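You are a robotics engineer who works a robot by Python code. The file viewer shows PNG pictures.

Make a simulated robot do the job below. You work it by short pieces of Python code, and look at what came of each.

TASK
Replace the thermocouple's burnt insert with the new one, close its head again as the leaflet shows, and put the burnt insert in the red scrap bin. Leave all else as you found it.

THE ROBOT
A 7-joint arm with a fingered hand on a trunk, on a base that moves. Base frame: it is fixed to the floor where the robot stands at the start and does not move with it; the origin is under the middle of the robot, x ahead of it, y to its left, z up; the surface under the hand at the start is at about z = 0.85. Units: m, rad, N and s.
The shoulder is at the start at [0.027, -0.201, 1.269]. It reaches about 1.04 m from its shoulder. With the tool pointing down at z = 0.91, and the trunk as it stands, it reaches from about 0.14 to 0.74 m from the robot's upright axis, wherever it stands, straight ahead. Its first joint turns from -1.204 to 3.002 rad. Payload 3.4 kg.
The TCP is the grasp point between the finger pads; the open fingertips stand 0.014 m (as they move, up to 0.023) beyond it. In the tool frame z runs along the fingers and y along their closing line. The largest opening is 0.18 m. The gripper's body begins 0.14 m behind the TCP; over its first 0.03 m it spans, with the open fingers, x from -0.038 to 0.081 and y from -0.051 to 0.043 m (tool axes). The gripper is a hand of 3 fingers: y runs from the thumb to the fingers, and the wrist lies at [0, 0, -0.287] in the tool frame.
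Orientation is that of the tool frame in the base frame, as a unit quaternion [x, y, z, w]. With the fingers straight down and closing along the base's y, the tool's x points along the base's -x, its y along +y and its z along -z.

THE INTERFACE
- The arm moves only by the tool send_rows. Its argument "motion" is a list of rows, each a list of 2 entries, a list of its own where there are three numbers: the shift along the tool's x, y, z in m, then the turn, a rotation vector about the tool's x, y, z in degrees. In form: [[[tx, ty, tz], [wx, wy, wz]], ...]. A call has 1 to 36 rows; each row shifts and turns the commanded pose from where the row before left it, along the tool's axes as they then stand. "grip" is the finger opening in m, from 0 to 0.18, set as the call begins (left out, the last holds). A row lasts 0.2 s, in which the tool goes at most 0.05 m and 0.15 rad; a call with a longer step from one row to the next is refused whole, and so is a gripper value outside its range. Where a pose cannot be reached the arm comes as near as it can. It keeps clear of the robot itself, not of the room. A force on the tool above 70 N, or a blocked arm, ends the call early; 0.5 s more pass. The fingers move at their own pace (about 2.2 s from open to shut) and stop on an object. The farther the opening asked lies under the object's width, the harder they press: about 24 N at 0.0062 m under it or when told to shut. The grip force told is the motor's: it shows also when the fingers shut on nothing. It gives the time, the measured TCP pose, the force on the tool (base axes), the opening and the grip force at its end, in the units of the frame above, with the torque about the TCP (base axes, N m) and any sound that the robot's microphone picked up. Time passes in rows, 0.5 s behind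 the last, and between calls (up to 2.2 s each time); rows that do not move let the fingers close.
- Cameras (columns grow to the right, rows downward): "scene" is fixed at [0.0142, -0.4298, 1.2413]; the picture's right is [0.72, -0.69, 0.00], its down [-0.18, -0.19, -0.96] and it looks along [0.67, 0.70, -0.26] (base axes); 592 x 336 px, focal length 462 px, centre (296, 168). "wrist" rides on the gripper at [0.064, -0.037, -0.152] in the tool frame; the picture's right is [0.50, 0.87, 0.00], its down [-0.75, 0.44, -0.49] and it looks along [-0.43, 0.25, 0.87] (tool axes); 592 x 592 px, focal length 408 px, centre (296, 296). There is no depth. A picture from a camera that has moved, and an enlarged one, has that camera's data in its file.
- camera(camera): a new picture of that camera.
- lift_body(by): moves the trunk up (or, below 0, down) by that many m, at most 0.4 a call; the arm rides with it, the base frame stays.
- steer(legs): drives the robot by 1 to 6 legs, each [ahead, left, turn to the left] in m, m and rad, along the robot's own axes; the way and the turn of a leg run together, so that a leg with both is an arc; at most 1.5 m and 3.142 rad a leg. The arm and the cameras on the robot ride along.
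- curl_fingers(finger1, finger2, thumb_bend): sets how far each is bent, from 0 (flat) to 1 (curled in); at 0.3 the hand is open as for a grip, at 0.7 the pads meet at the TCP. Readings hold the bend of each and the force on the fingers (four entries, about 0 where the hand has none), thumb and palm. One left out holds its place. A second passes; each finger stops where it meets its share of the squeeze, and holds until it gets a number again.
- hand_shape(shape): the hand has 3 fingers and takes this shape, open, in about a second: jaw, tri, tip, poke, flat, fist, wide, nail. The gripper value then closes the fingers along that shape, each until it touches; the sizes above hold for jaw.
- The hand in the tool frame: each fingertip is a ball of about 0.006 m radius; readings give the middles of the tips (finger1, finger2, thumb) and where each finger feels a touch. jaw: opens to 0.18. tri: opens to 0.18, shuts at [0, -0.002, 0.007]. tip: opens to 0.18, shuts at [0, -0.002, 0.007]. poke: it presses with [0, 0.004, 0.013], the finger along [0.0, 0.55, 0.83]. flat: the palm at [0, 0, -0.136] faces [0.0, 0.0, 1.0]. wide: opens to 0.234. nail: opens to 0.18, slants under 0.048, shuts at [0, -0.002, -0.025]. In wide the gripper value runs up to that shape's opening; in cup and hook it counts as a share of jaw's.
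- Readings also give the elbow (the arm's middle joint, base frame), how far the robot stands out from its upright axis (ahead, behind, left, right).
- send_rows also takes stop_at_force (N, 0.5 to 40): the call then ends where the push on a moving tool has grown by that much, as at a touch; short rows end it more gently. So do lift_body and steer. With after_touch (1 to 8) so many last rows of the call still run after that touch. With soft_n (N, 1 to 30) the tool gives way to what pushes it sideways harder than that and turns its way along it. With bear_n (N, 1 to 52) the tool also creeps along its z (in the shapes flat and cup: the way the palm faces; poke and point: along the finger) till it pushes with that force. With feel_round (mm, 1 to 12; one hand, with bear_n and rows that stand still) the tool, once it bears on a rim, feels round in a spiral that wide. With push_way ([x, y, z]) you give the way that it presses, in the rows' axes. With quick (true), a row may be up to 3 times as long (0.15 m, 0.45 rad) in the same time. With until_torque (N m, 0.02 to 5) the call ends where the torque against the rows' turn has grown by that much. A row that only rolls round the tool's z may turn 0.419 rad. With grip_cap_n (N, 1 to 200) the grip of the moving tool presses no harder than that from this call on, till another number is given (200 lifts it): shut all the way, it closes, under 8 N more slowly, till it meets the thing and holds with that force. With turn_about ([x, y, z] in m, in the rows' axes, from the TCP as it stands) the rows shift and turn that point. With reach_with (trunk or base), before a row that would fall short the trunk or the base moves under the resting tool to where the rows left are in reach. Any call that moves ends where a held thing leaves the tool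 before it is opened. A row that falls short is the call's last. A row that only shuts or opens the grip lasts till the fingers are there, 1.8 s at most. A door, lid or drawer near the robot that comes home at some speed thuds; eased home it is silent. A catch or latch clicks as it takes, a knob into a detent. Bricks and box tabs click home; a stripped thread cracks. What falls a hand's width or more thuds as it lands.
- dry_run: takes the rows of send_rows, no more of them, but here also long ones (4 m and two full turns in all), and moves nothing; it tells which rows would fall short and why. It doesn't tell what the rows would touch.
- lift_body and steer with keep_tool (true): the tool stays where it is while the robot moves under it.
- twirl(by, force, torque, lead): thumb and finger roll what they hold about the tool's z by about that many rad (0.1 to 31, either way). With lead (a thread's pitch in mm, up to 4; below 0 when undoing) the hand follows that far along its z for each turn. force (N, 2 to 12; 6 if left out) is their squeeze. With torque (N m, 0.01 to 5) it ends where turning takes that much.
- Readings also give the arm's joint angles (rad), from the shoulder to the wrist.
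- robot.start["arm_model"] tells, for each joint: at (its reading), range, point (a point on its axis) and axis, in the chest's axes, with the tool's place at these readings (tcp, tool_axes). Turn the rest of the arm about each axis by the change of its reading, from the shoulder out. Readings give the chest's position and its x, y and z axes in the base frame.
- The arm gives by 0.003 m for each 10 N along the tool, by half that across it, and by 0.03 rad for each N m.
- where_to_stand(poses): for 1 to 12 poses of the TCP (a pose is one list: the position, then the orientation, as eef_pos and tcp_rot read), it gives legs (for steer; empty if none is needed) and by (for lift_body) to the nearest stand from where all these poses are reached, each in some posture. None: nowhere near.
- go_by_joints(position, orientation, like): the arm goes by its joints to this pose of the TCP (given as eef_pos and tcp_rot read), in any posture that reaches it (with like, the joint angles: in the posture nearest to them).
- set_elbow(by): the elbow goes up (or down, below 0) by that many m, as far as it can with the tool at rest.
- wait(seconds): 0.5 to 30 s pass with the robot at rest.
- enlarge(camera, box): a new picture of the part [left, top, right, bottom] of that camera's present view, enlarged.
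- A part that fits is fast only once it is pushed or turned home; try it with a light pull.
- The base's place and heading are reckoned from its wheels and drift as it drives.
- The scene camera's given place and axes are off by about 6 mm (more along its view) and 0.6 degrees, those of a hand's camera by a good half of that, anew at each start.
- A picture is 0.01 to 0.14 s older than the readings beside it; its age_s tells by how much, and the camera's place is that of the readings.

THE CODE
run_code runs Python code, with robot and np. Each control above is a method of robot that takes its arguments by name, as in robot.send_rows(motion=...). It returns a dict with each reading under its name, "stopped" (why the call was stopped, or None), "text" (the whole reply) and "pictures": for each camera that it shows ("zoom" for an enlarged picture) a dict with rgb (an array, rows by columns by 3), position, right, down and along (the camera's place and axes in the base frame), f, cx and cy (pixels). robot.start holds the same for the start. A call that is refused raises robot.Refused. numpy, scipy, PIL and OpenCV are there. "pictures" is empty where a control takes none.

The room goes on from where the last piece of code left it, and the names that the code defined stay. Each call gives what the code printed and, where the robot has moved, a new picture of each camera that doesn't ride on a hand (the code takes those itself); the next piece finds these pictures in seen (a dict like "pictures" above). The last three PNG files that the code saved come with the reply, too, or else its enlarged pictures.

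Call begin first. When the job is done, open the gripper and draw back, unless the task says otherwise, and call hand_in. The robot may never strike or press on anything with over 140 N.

Request:
begin()

```text
The code runs in /workdir/runs/start0.
clock: 0.0
eef_pos: [0.474, -0.0381, 1.138]
tcp_rot: [-0.001, 1.0, 0.001, 0.001]
ft_force: [-0.2, 0.0, -0.1]
ft_torque: [0.0, 0.04, 0.01]
gripper_width: 0.1802
grip_force: 0.2
shape: jaw
bend: [0.3, 0.3, 0.3]
finger forces: [0.0, 0.1, 0.1, 0.0, 0.0, 0.0]
fingertips: [[0.083, 0.0475, 0.0072], [-0.0828, 0.0479, 0.0067], [-0.0003, -0.0963, 0.0063]]
joint angles: [1.576, 0.494, -1.094, 2.049, 1.78, -1.993, 0.024]
elbow: [0.3784, -0.3597, 1.2782]
trunk travel left (down, up): [-0.375, 0.167]
robot x, y, heading: [-0.0001, -0.0004, 0.002]
stands out: [0.566, 0.256, 0.239, 0.44]
chest position: [0.011, -0.0046, 1.2679]
chest axes: [[0.9996, 0.0001, -0.0271], [0.0, 1.0, 0.0031], [0.0271, -0.0031, 0.9996]]
at 0 s; pictures: scene
```

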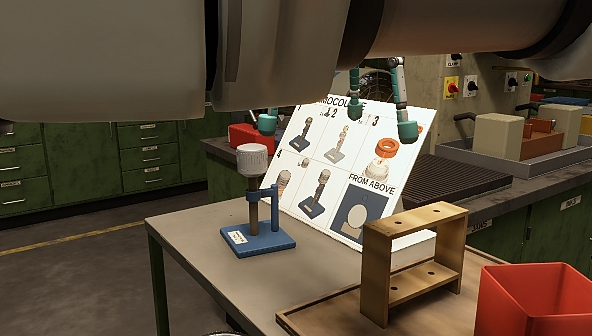

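```python
from PIL import Image
import json
print({k:v for k,v in robot.start.items() if k not in('pictures','text')})
def sv(p,name,scale=1):
    im=Image.fromarray(p['rgb'])
    if scale!=1: im=im.resize((int(im.width*scale),int(im.height*scale)),Image.LANCZOS)
    im.save(name)
w=robot.camera(camera='wrist'); print(w['text'])
sv(w['pictures']['wrist'],'w.png')
z=robot.enlarge(camera='scene',box=[250,80,450,260]); sv(z['pictures']['zoom'],'z1.png')
print(z['pictures']['zoom']['rgb'].shape)
z=robot.enlarge(camera='scene',box=[200,130,310,270]); sv(z['pictures']['zoom'],'z2.png')
```

```text
{'stopped': None, 'clock': 0.0, 'eef_pos': [0.474, -0.0381, 1.138], 'tcp_rot': [-0.001, 1.0, 0.001, 0.001], 'ft_force': [-0.2, 0.0, -0.1], 'ft_torque': [0.0, 0.04, 0.01], 'gripper_width': 0.1802, 'grip_force': 0.2, 'shape': 'jaw', 'bend': [0.3, 0.3, 0.3], 'finger forces': [0.0, 0.1, 0.1, 0.0, 0.0, 0.0], 'fingertips': [[0.083, 0.0475, 0.0072], [-0.0828, 0.0479, 0.0067], [-0.0003, -0.0963, 0.0063]], 'joint angles': [1.576, 0.494, -1.094, 2.049, 1.78, -1.993, 0.024], 'elbow': [0.3784, -0.3597, 1.2782], 'trunk travel left (down, up)': [-0.375, 0.167], 'robot x, y, heading': [-0.0001, -0.0004, 0.002], 'stands out': [0.566, 0.256, 0.239, 0.44], 'chest position': [0.011, -0.0046, 1.2679], 'chest axes': [[0.9996, 0.0001, -0.0271], [0.0, 1.0, 0.0031], [0.0271, -0.0031, 0.9996]], 'arm_model': {'at': [1.57533, 0.49323, -1.09519, 2.04814, 1.77936, -1.99247, 0.02391], 'range': [[-1.15192, 2.96706], [-0.40143, 2.56563], [-2.56563, 2.56563], [0.03491, 2.51327], [-2.86234, 2.86234], [-2.00713, 2.00713], [-3.00197, 3.00197]], 'point': [[0.016, -0.1221, 0.0009], [0.016, -0.197, 0.0011], [0.1177, -0.2517, 0.0021], [0.3683, -0.354, 0.019], [0.3958, -0.252, 0.0719], [0.4539, -0.0296, 0.1713], [0.4555, -0.0299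, 0.1164]], 'axis': [[-0.0001, -1.0, 0.0031], [0.0077, -0.0031, -1.0], [0.8808, -0.4735, 0.0082], [-0.2236, -0.4005, 0.8886], [-0.0339, 0.9143, 0.4036], [0.9993, 0.0241, 0.0293], [0.0294, -0.0054, -0.9996]], 'slides': [False, False, False, False, False, False, False], 'tcp': [0.4623, -0.0311, -0.1158], 'tool_axes': [[-0.9996, -0.0001, -0.0294], [0.0, 1.0, -0.0054], [0.0294, -0.0054, -0.9996]]}}
taken
(336, 592, 3)
at 0 s; pictures: w.png, z1.png, z2.png
```

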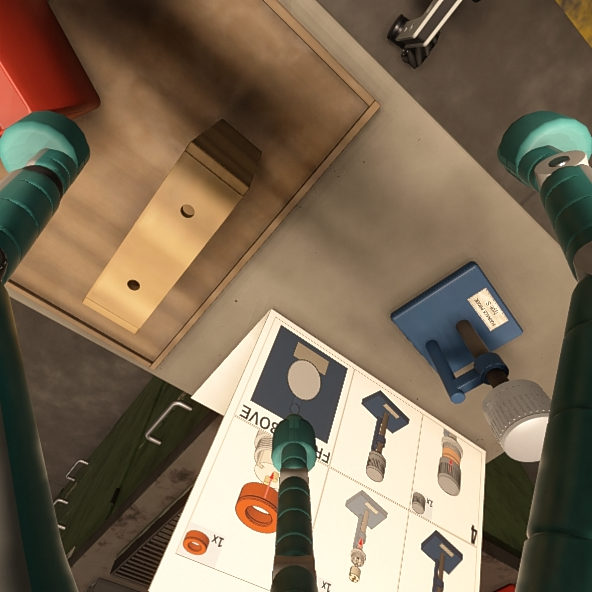

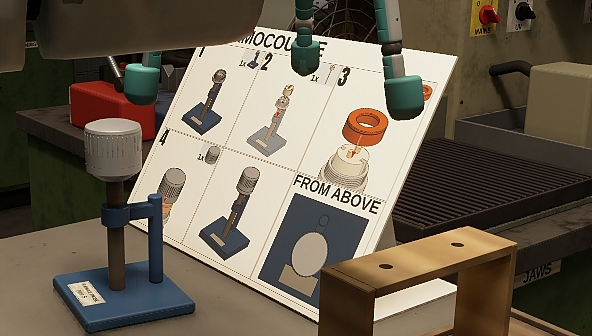

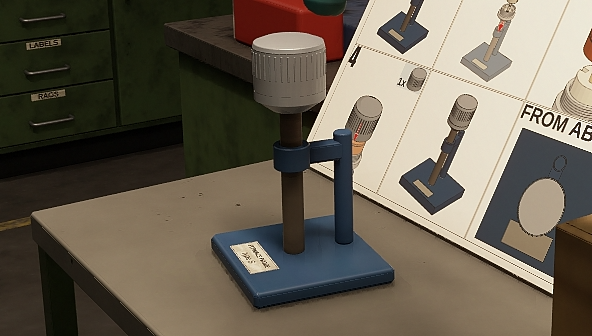

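```python
z=robot.enlarge(camera='scene',box=[270,90,360,170]); sv(z['pictures']['zoom'],'z1.png',1.5)
z=robot.enlarge(camera='scene',box=[340,100,440,190]); sv(z['pictures']['zoom'],'z2.png',1.5)
z=robot.enlarge(camera='wrist',box=[170,330,490,592]); 
Image.fromarray(z['pictures']['zoom']['rgb']).rotate(180).resize((1184,1184)).save('z3.png')
print({k:v for k,v in z['pictures']['zoom'].items() if k!='rgb'})
print({k:v for k,v in w['pictures']['wrist'].items() if k!='rgb'})
```

```text
{'position': array([ 0.4096, -0.0757,  1.2887]), 'right': array([-0.5   ,  0.8661,  0.0017]), 'down': array([0.755 , 0.4349, 0.4908]), 'along': array([ 0.4244,  0.2467, -0.8713]), 'f': 754.1, 'cx': 233.1, 'cy': 44.4, 'age_s': 0.098}
{'position': array([ 0.4096, -0.0757,  1.2887]), 'right': array([-0.5   ,  0.8661,  0.0017]), 'down': array([0.755 , 0.4349, 0.4908]), 'along': array([ 0.4244,  0.2467, -0.8713]), 'f': 407.6, 'cx': 296.0, 'cy': 296.0, 'age_s': 0.098}
at 0 s; pictures: z1.png, z2.png, z3.png
```

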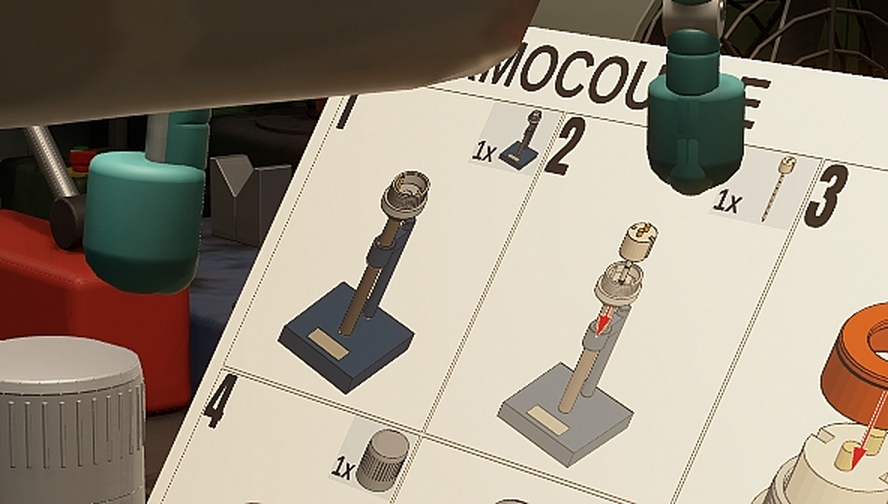

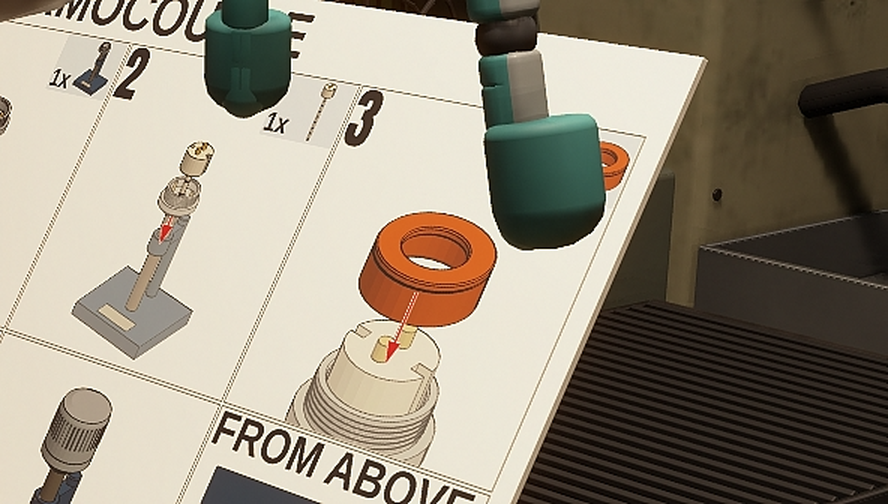

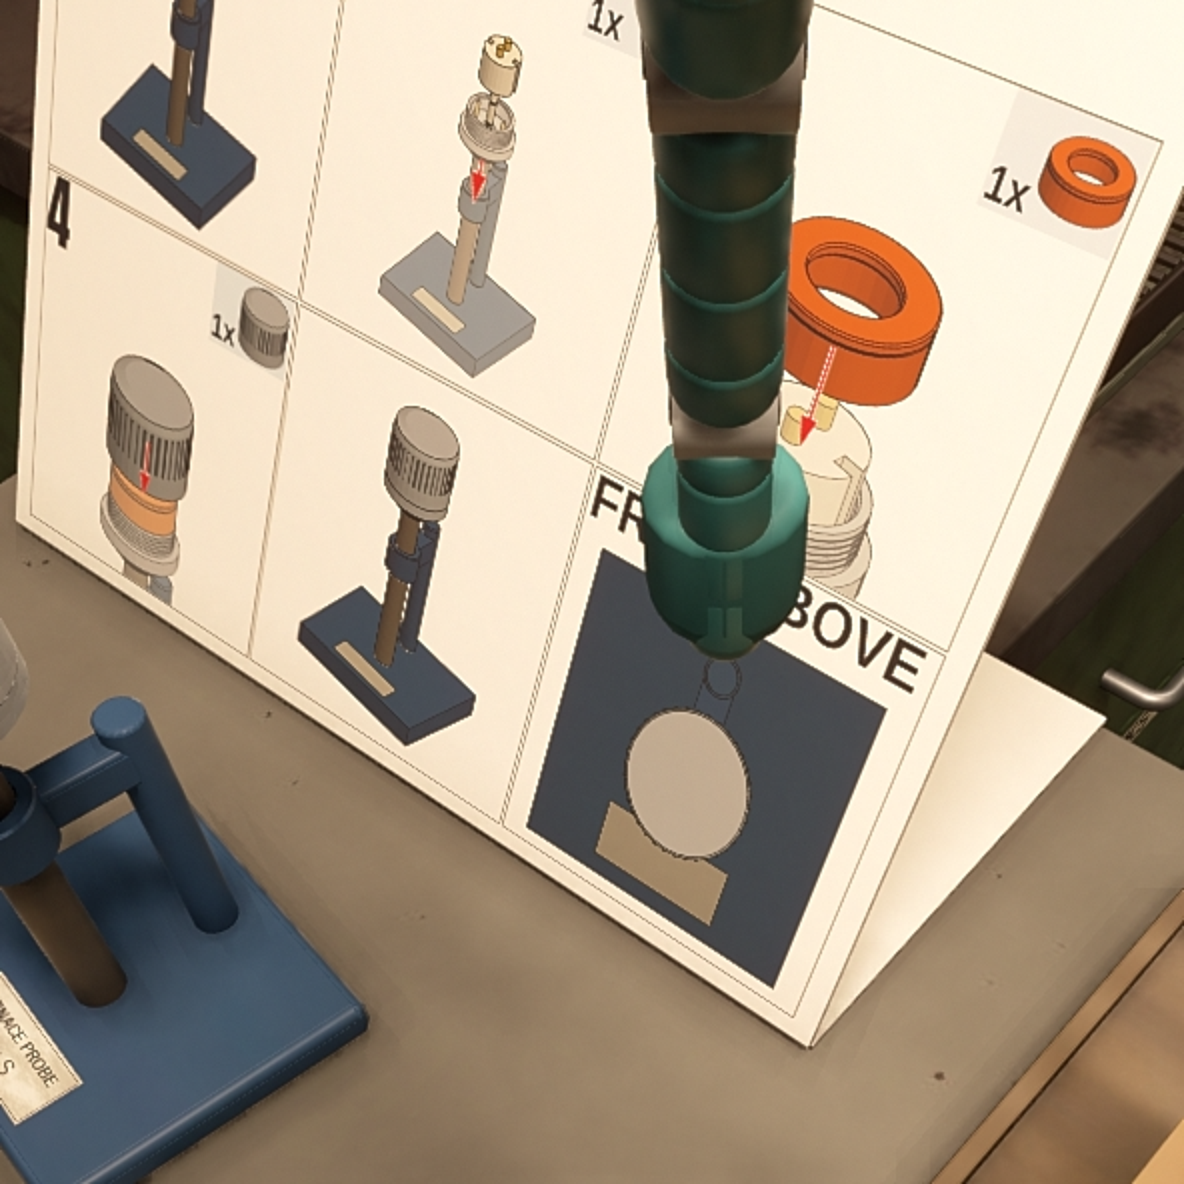

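```python
z=robot.enlarge(camera='scene',box=[330,190,592,336]); sv(z['pictures']['zoom'],'z1.png',1.8)
z=robot.enlarge(camera='scene',box=[400,40,592,200]); sv(z['pictures']['zoom'],'z2.png',1.8)
z=robot.enlarge(camera='scene',box=[120,200,360,336]); sv(z['pictures']['zoom'],'z3.png',1.8)
```

```text
at 0 s; pictures: z1.png, z2.png, z3.png
```

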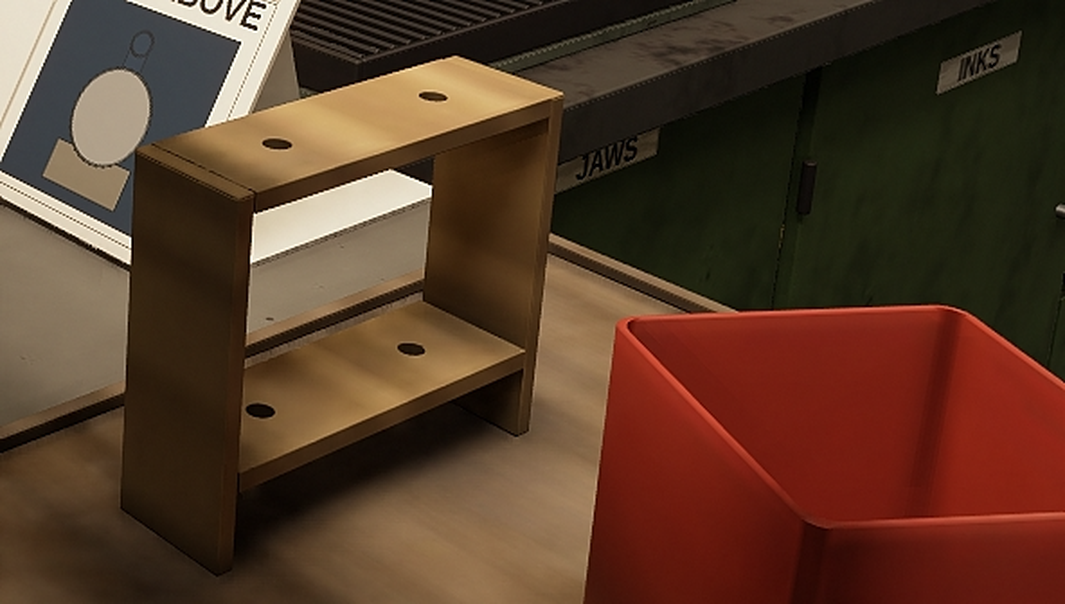

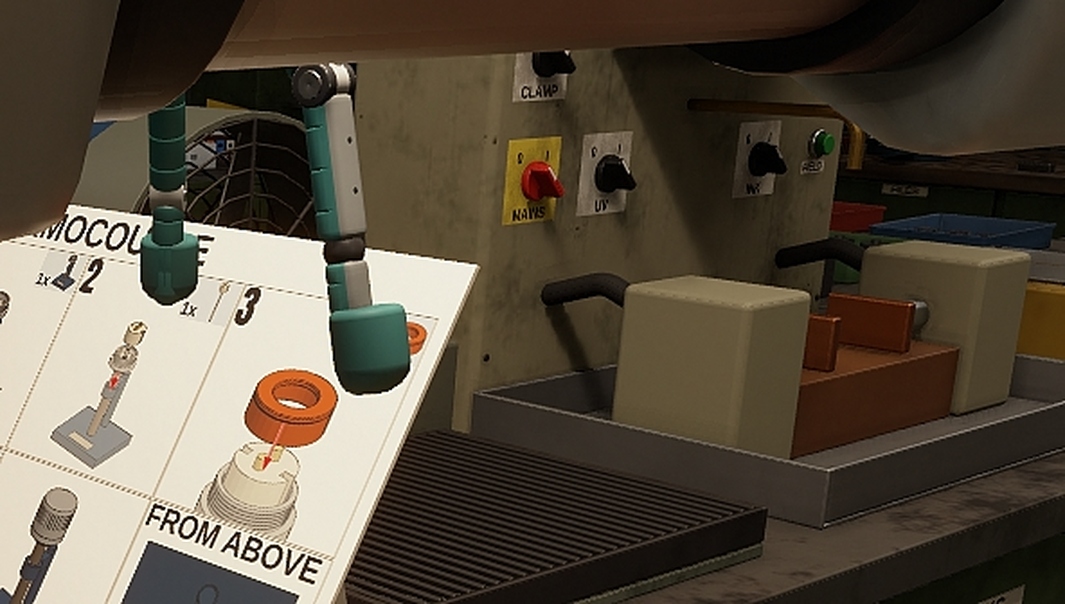

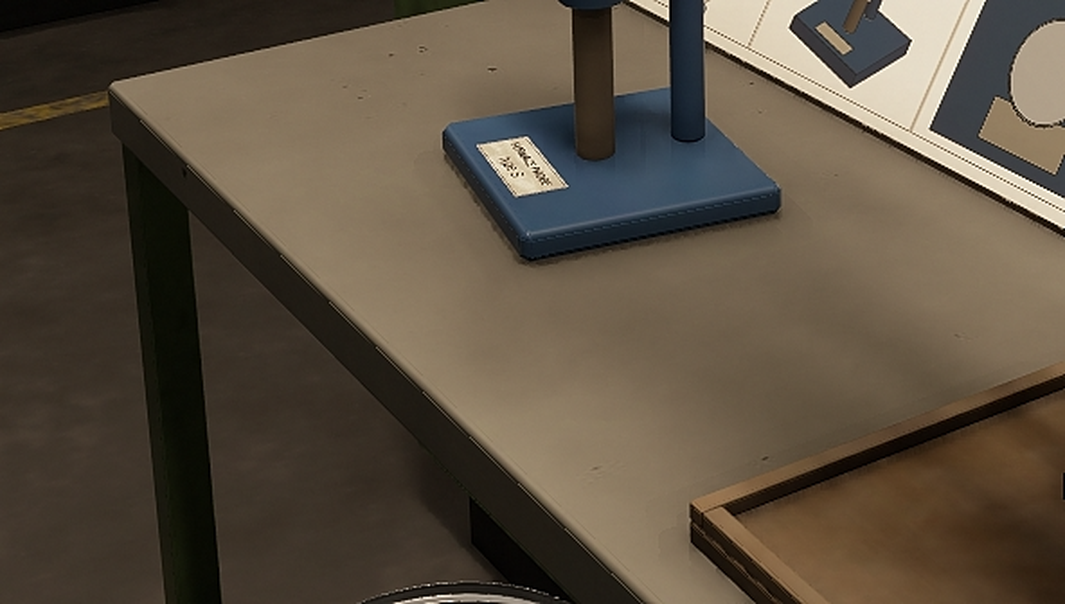

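```python
from scipy.spatial.transform import Rotation as Rot
import cv2
np.set_printoptions(precision=4,suppress=True,linewidth=160)
def ray(p,u,v):
    d=np.array(p['along'])+np.array(p['right'])*(u-p['cx'])/p['f']+np.array(p['down'])*(v-p['cy'])/p['f']
    return np.array(p['position'],float),d/np.linalg.norm(d)
def onz(p,u,v,z):
    o,d=ray(p,u,v); return o+d*(z-o[2])/d[2]
def tri(*obs):
    A=np.zeros((3,3));b=np.zeros(3);rs=[]
    for p,u,v in obs:
        o,d=ray(p,u,v);M=np.eye(3)-np.outer(d,d);A+=M;b+=M@o;rs.append((o,M))
    x=np.linalg.solve(A,b)
    return x,np.array([np.linalg.norm(M@(x-o)) for o,M in rs])
def proj(p,X):
    d=np.array(X)-np.array(p['position']);z=d@np.array(p['along'])
    return np.array([p['cx']+p['f']*(d@np.array(p['right']))/z,p['cy']+p['f']*(d@np.array(p['down']))/z])
S0=robot.start['pictures']['scene'];W0=w['pictures']['wrist']
print('cap top',tri((S0,252,147),(W0,527,438)))
print('rack hole near',tri((S0,398,223),(W0,187,211)))
print('rack hole far',tri((S0,436,212),(W0,133,285)))
print('tray corner',tri((S0,276,313),(W0,379,104)))
print('base corner',tri((S0,239,253),(W0,474,262)))
print('base corner',tri((S0,296,243),(W0,390,315)))
print('leaflet corner',tri((S0,362,253),(W0,271,309)) )
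print('table corner',onz(S0,145,219,0.85))
print('bin', onz(S0,482,266,0.95),onz(S0,564,263,0.95),onz(S0,528,316,0.95), onz(W0,99,106,0.855))
```

```text
cap top (array([0.5465, 0.238 , 1.0475]), array([0.0061, 0.0061]))
rack hole near (array([ 0.528 , -0.0978,  1.0001]), array([0.0004, 0.0004]))
rack hole far (array([ 0.606 , -0.1114,  0.9999]), array([0.0008, 0.0008]))
tray corner (array([0.3962, 0.0085, 0.8681]), array([0.0012, 0.0012]))
base corner (array([0.474 , 0.1972, 0.8694]), array([0.0024, 0.0024]))
base corner (array([0.5782, 0.1561, 0.8703]), array([0.002, 0.002]))
leaflet corner (array([0.6326, 0.0305, 0.877 ]), array([0.0096, 0.0096]))
table corner [0.4488 0.524  0.85  ]
bin [ 0.5863 -0.195   0.95  ] [ 0.6757 -0.2685  0.95  ] [ 0.5085 -0.2834  0.95  ] [ 0.5333 -0.2233  0.855 ]
at 0 s; pictures: none, as the robot has not moved
```

```python
last={'r':robot.start}
def pose(r=None):
    r=r or last['r']; return np.array(r['eef_pos'],float),Rot.from_quat(r['tcp_rot'])
def brief(r):
    print('pos',r['eef_pos'],'rot',r['tcp_rot'],'F',r['ft_force'],'T',r['ft_torque'],'w',r['gripper_width'],'gf',r['grip_force'],'stopped',r['stopped'])
def upd(r,show=True):
    last['r']=r
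    if show: brief(r)
    return r
def rows_to(p0,R0,p1,R1,step=0.04,astep=0.12,nmin=1):
    rv=(R0.inv()*R1).as_rotvec()
    n=max(nmin,int(np.ceil(np.linalg.norm(p1-p0)/step)),int(np.ceil(np.linalg.norm(rv)/astep)))
    rows=[];R=R0
    for i in range(n):
        d=R.inv().apply((p1-p0)/n)
        rows.append([d.tolist(),np.degrees(rv/n).tolist()])
        R=R*Rot.from_rotvec(rv/n)
    return rows
def go(p=None,R=None,step=0.04,astep=0.12,show=True,**kw):
    p0,R0=pose()
    p1=p0 if p is None else np.array(p,float); R1=R0 if R is None else R
    rows=rows_to(p0,R0,p1,R1,step,astep)
    for i in range(0,len(rows),36):
        r=upd(robot.send_rows(motion=rows[i:i+36],**kw),False)
        if r['stopped']: break
    if show: brief(r)
    return r
def dry(p,R=None):
    p0,R0=pose(); R1=R0 if R is None else R
    print(robot.dry_run(motion=rows_to(p0,R0,np.array(p,float),R1,0.05,0.15)[:36])['text'])
RD=Rot.from_quat([0,1,0,0])
def down(yaw_deg): return Rot.from_euler('z',yaw_deg,degrees=True)*RD
def wcam(name='w.png',scale=1):
    p=robot.camera(camera='wrist')['pictures']['wrist']; sv(p,name,scale); return p
def zoom(cam,box,name,scale=1):
    p=robot.enlarge(camera=cam,box=[int(b) for b in box])['pictures']['zoom']; sv(p,name,scale); return p
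r=go([0.45,-0.15,1.2],down(0))
print(r['text'])
dry([0.42,-0.35,1.2],down(-30))
r=go([0.42,-0.35,1.2],down(-30))
W1=wcam('w.png',1.5)
```

```text
pos [0.4484, -0.149, 1.2024] rot [-0.001, 1.0, 0.001, 0.0] F [0.8, 0.1, 0.4] T [-0.02, -0.02, 0.02] w 0.1802 gf 0.0 stopped None
clock: 2.2
eef_pos: [0.4484, -0.149, 1.2024]
tcp_rot: [-0.001, 1.0, 0.001, 0.0]
ft_force: [0.8, 0.1, 0.4]
ft_torque: [-0.02, -0.02, 0.02]
gripper_width: 0.1802
grip_force: 0.0
shape: jaw
bend: [0.3, 0.3, 0.3]
finger forces: [0.1, 0.1, 0.0, 0.0, 0.0, 0.1]
fingertips: [[0.083, 0.0475, 0.0072], [-0.0828, 0.0479, 0.0067], [-0.0003, -0.0963, 0.0063]]
joint angles: [1.983, 0.817, -1.361, 2.107, 2.065, -1.841, -0.185]
elbow: [0.2911, -0.4621, 1.3825]
joints allow a turn about the tool's z of: [3.84, -2.793]
trunk travel left (down, up): [-0.375, 0.167]
robot x, y, heading: [-0.0001, -0.0004, 0.002]
stands out: [0.541, 0.256, 0.239, 0.539]
chest position: [0.0105, -0.0047, 1.2675]
chest axes: [[0.9996, 0.0001, -0.0267], [0.0, 1.0, 0.0039], [0.0267, -0.0039, 0.9996]]
every row is in reach
fingertips at the last pose, as now bent (base frame): [[0.372, -0.266, 1.193], [0.515, -0.35, 1.193], [0.371, -0.433, 1.193]]
pos [0.4201, -0.3513, 1.2005] rot [0.258, 0.966, -0.003, -0.001] F [-0.7, 0.0, -0.1] T [-0.02, -0.01, 0.04] w 0.1802 gf 0.0 stopped None
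at 4 s; pictures: scene, w.png
```

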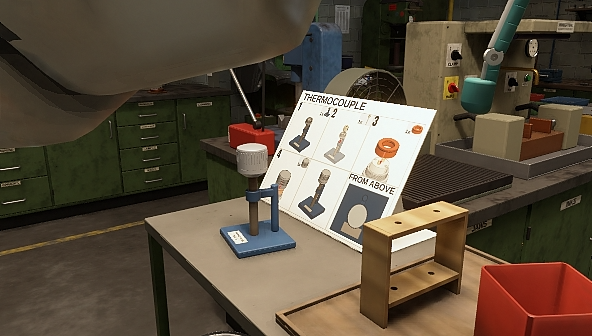

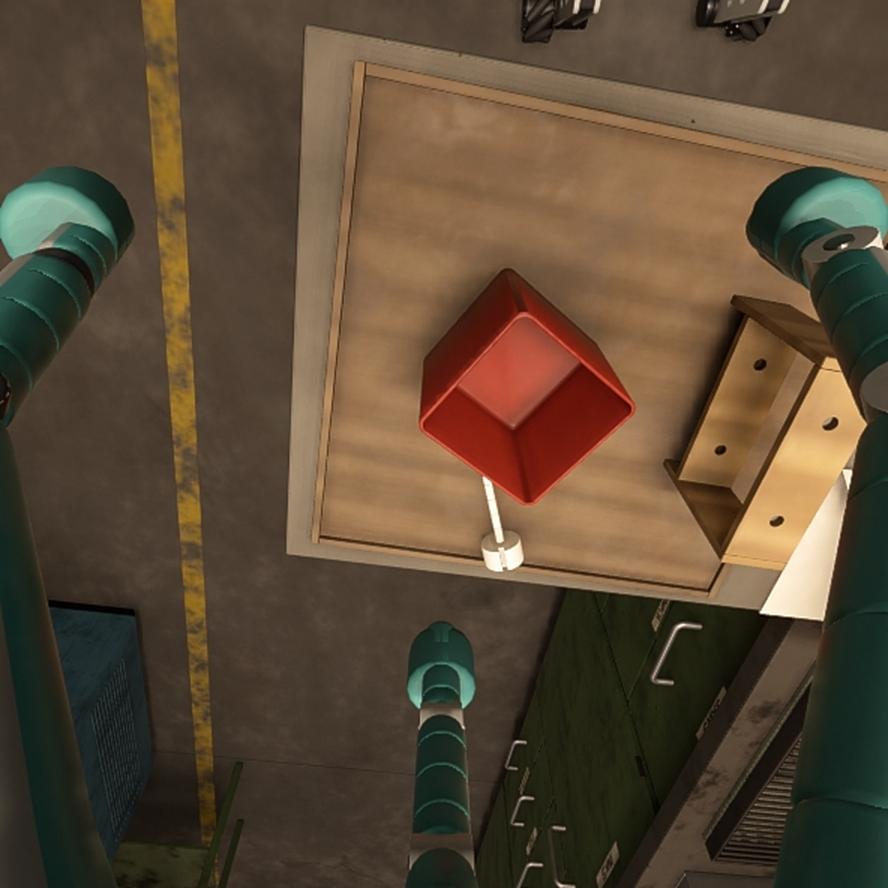

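```python
Z1=zoom('wrist',[290,300,380,390],'z1.png')
print(onz(W1,335,368,0.875),onz(W1,325,320,0.865))
dry([0.62,-0.35,1.15],down(-30))
r=go([0.62,-0.35,1.15],down(-30))
W2=wcam('w.png',1.5)
```

```text
[ 0.7363 -0.2937  0.875 ] [ 0.658  -0.3109  0.865 ]
every row is in reach
fingertips at the last pose, as now bent (base frame): [[0.572, -0.266, 1.143], [0.715, -0.35, 1.143], [0.571, -0.432, 1.143]]
pos [0.6191, -0.347, 1.1471] rot [0.262, 0.965, 0.0, -0.001] F [0.5, -0.5, -0.5] T [-0.05, 0.0, 0.03] w 0.1802 gf 0.0 stopped None
at 7 s; pictures: scene, z1.png, w.png
```

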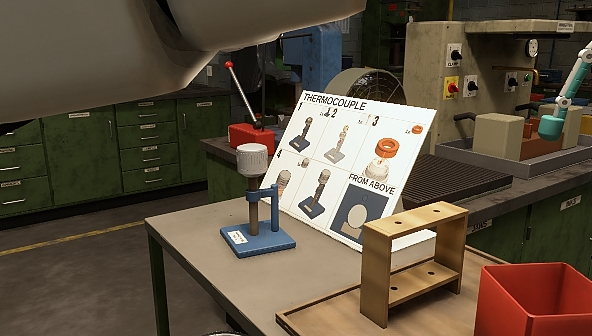

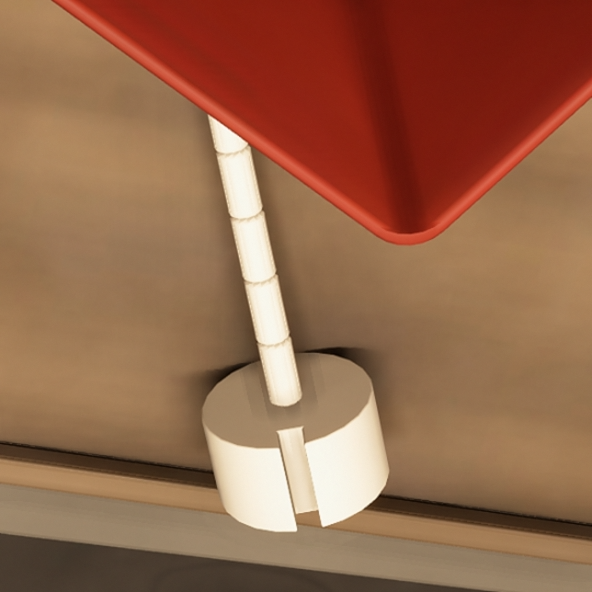

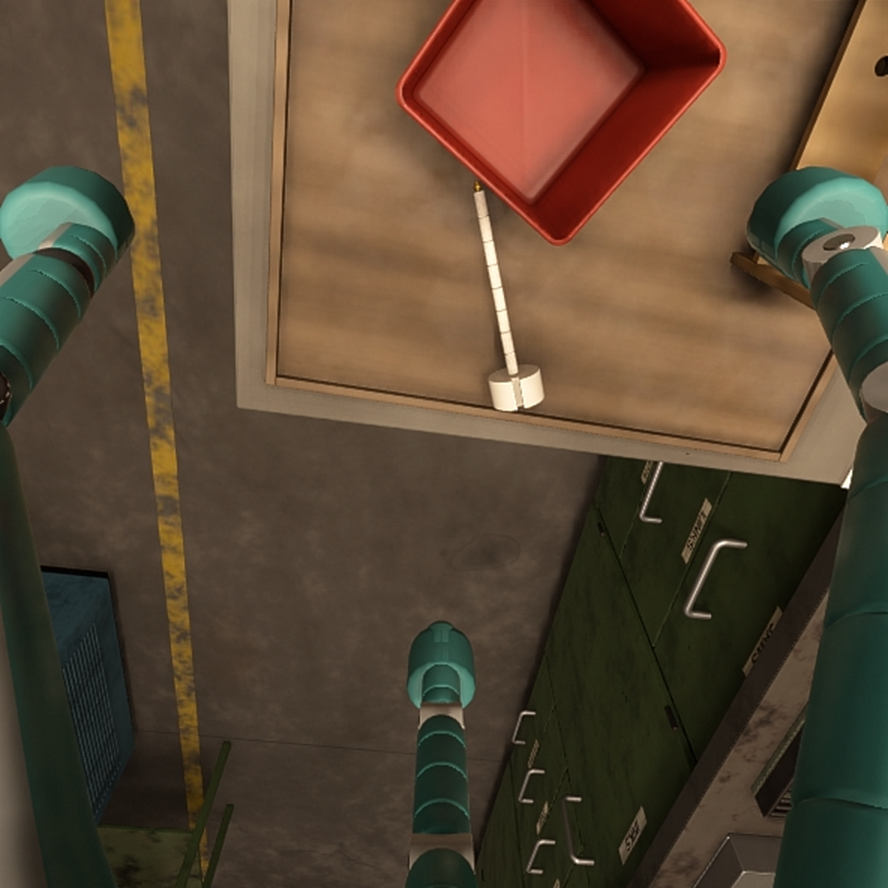

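```python
Z2=zoom('wrist',[294,215,394,315],'z1.png',1.5)
Z3=zoom('wrist',[270,100,370,200],'z2.png',1.5)
zz=zoom('scene',[285,85,435,255],'z3.png',2)
```

```text
at 7 s; pictures: z1.png, z2.png, z3.png
```

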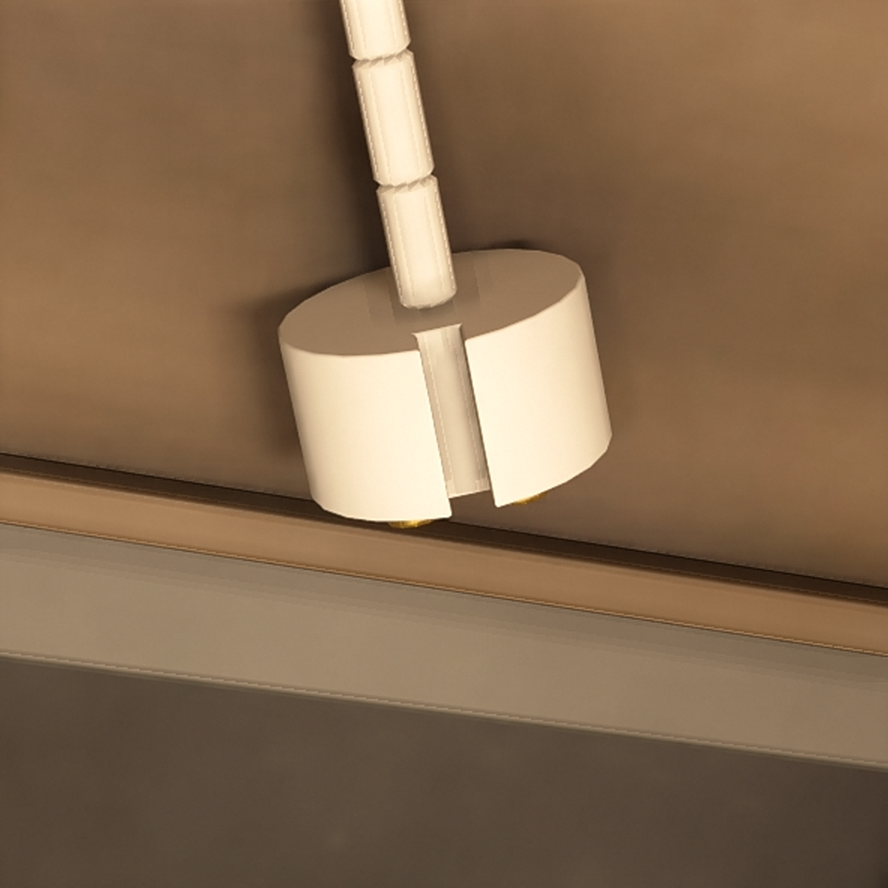

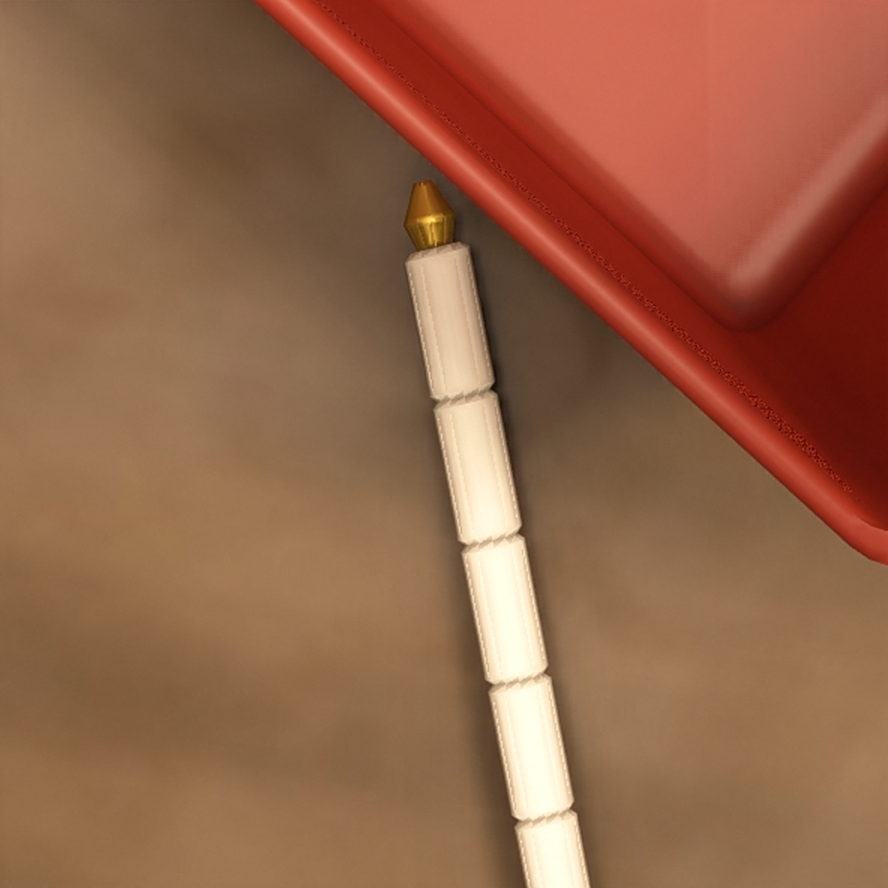

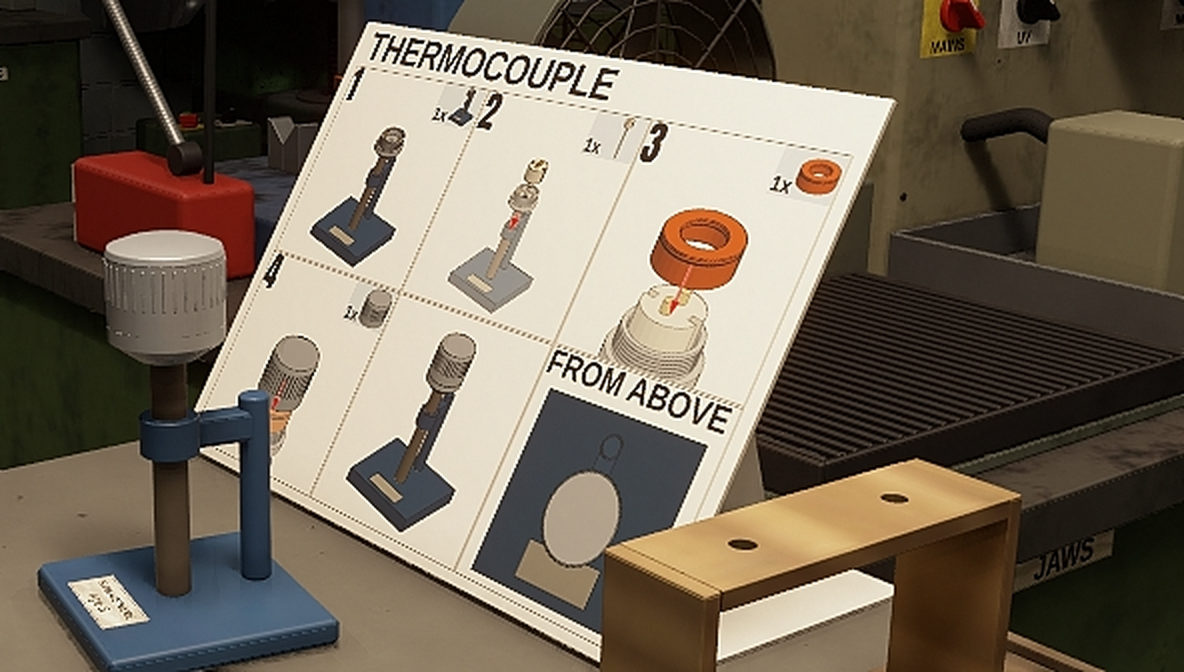

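```python
print('slot bottom-left corner',tri((Z1,278,432),(Z2,418/1.5,349/1.5)))
print('slot top-left corner',tri((Z1,297,531),(Z2,452/1.5,515/1.5)))
print('rod root',tri((Z1,286,400),(Z2,428/1.5,300/1.5)))
print('bead joint2',tri((Z1,261,280),(Z2,382/1.5,58/1.5)))
print('tray corner R far',tri((W1,317/1.5,540/1.5),(W2,271/1.5,383/1.5)))
print('tray corner L far',tri((W1,712/1.5,595/1.5),(W2,782/1.5,457/1.5)))
print('table corner R far',tri((W1,288/1.5,553/1.5),(W2,238/1.5,406/1.5)))
print('bin far',tri((W1,529/1.5,503/1.5),(W2,560/1.5,243/1.5)))
print('bin left',tri((W1,634/1.5,408/1.5),(W2,725/1.5,55/1.5)))
print('bin right',tri((W1,420/1.5,426/1.5),(W2,399/1.5,95/1.5)))
print('bin near',onz(W1,524/1.5,312/1.5,0.96))
print('tip',onz(Z3,422/1.5,182/1.5,0.86))
for a in [(283,342),(583,275),(313,497),(611,440)]: print(onz(Z2,a[0]/1.5,a[1]/1.5,0.875))
r=go([0.5,-0.2,1.2],down(-30))
r=go([0.46,0.15,1.2],down(-30))
W3=wcam('w.png',1.5)
```

```text
slot bottom-left corner (array([ 0.7267, -0.2977,  0.8816]), array([0.001, 0.001]))
slot top-left corner (array([ 0.7427, -0.294 ,  0.896 ]), array([0.0008, 0.0008]))
rod root (array([ 0.7229, -0.2958,  0.875 ]), array([0.0008, 0.0008]))
bead joint2 (array([ 0.6922, -0.3026,  0.8719]), array([0.0007, 0.0007]))
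tray corner R far (array([ 0.7385, -0.4825,  0.855 ]), array([0.0006, 0.0006]))
tray corner L far (array([ 0.806 , -0.0651,  0.8598]), array([0.0001, 0.0001]))
table corner R far (array([ 0.7634, -0.5166,  0.8452]), array([0.0003, 0.0003]))
bin far (array([ 0.6095, -0.287 ,  0.972 ]), array([0.0006, 0.0006]))
bin left (array([ 0.5279, -0.2215,  0.9761]), array([0.0008, 0.0008]))
bin right (array([ 0.5427, -0.3675,  0.9751]), array([0.0008, 0.0008]))
bin near [ 0.4661 -0.2995  0.96  ]
tip [ 0.5917 -0.3247  0.86  ]
[ 0.7286 -0.3131  0.875 ]
[ 0.7197 -0.2757  0.875 ]
[ 0.7504 -0.3085  0.875 ]
[ 0.7425 -0.2704  0.875 ]
pos [0.4992, -0.2046, 1.2044] rot [0.258, 0.966, 0.002, 0.0] F [-0.8, 0.1, -0.2] T [0.04, 0.0, 0.04] w 0.1802 gf 0.0 stopped None
pos [0.4625, 0.1499, 1.1995] rot [0.258, 0.966, 0.001, -0.001] F [1.0, -0.2, 0.2] T [0.0, 0.01, 0.01] w 0.1802 gf 0.0 stopped None
at 11 s; pictures: scene, w.png
```

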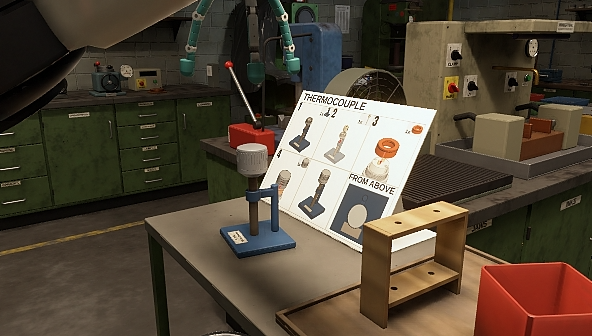

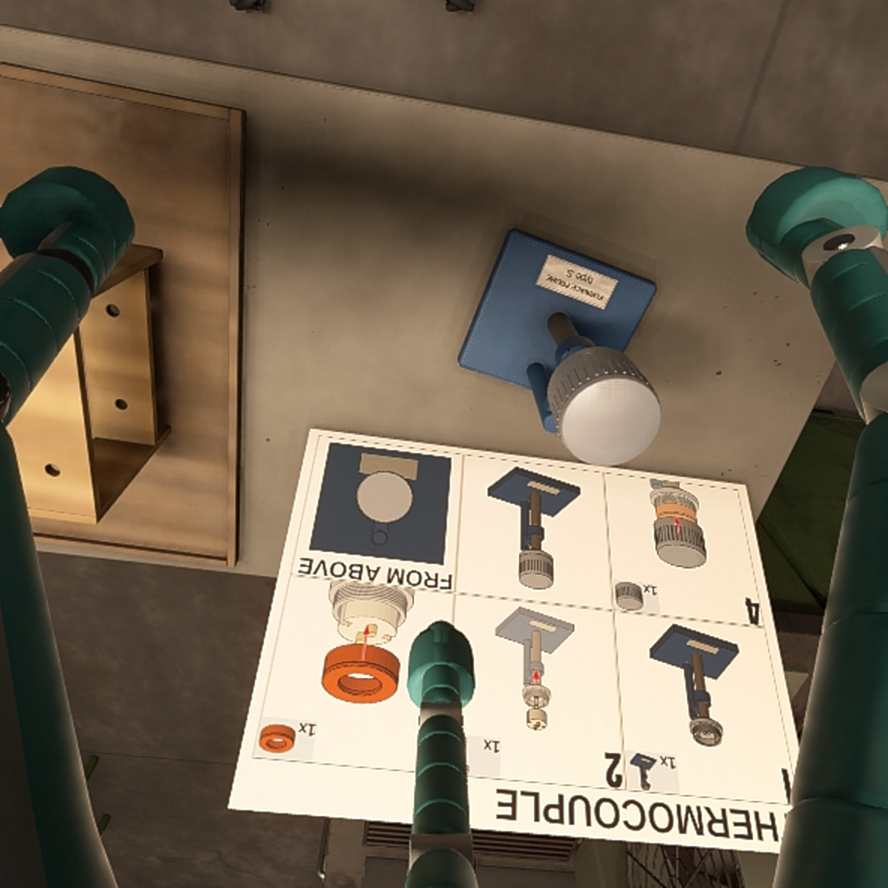

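```python
def zr(box,name,scale=1.5):
    p=robot.enlarge(camera='wrist',box=box)['pictures']['zoom']
    im=Image.fromarray(p['rgb']).rotate(180); im.resize((int(im.width*scale),int(im.height*scale)),Image.LANCZOS).save(name); return p
zr([190,380,290,480],'z1.png')
zr([310,395,410,495],'z2.png')
zr([420,410,520,510],'z3.png')
```

```text
at 11 s; pictures: z1.png, z2.png, z3.png
```

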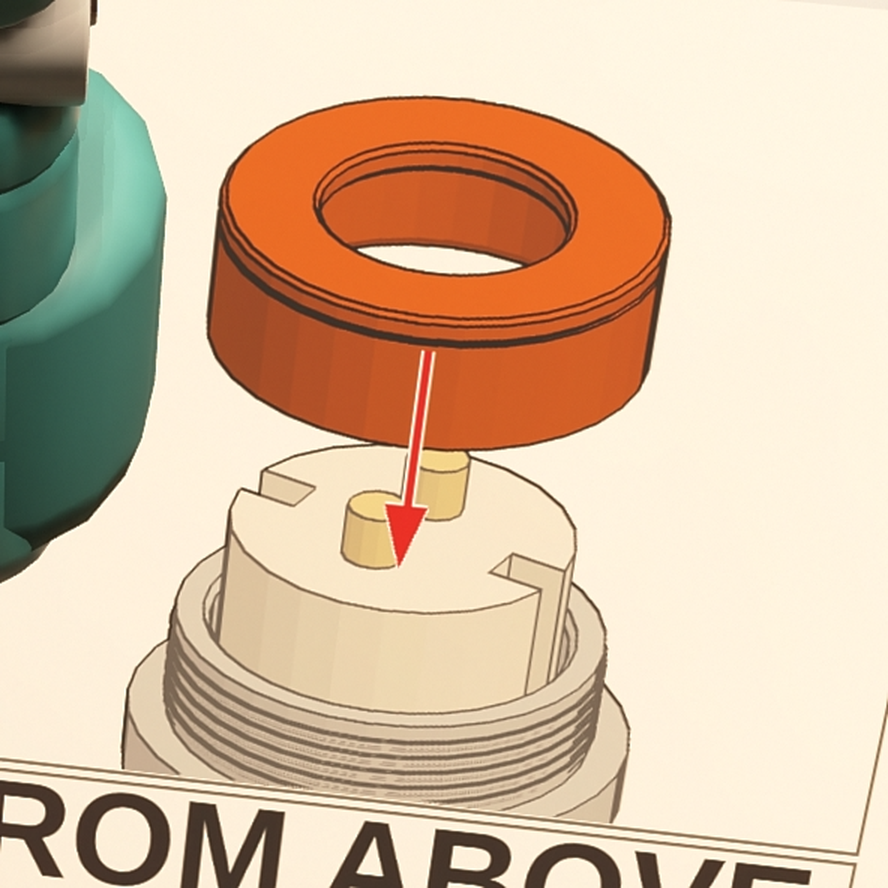

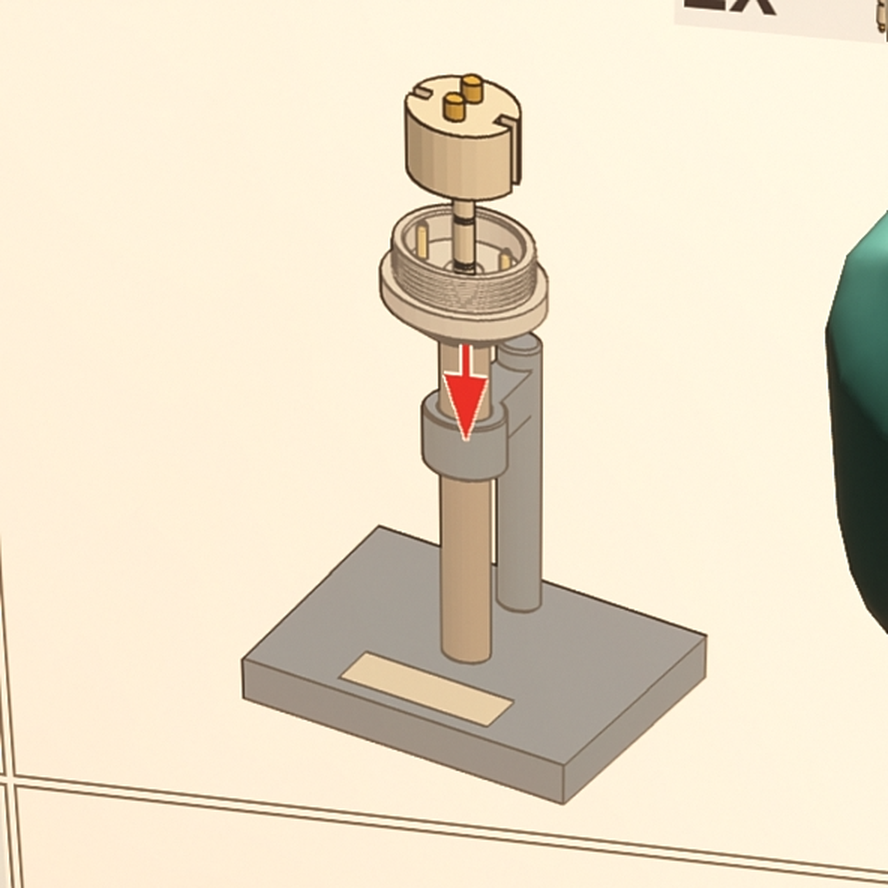

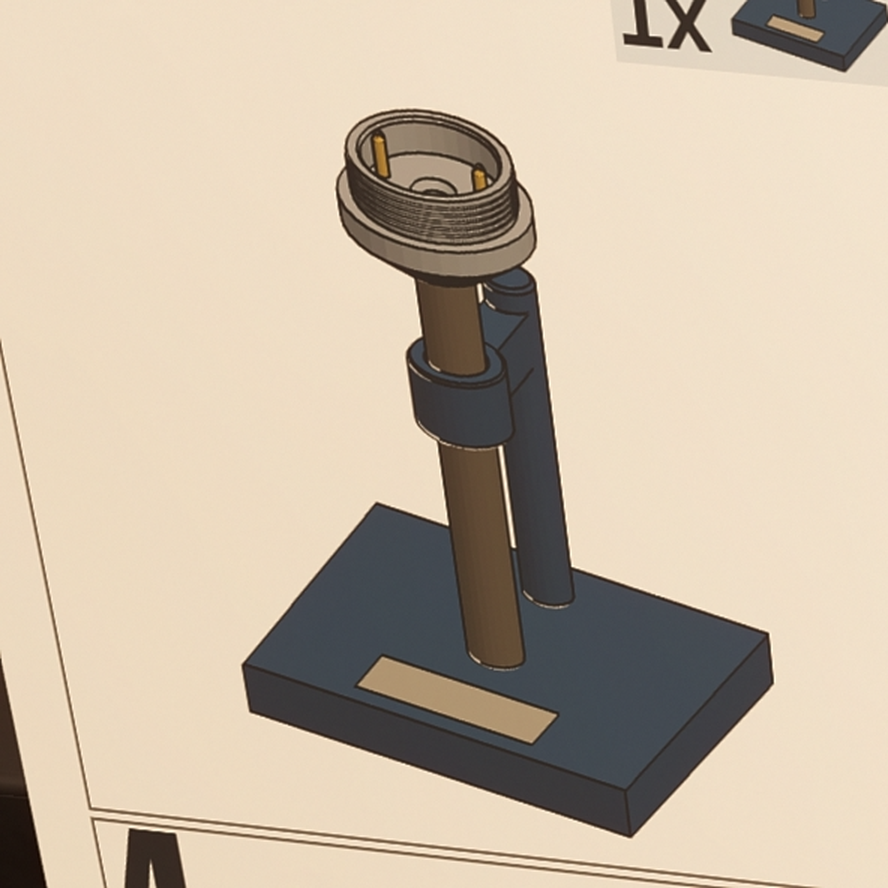

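```python
zr([400,300,500,400],'z1.png')
Z4=zoom('wrist',[345,215,455,325],'z2.png',1.5)
Z5=zoom('scene',[215,135,305,205],'z3.png',2)
```

```text
at 11 s; pictures: z1.png, z2.png, z3.png
```

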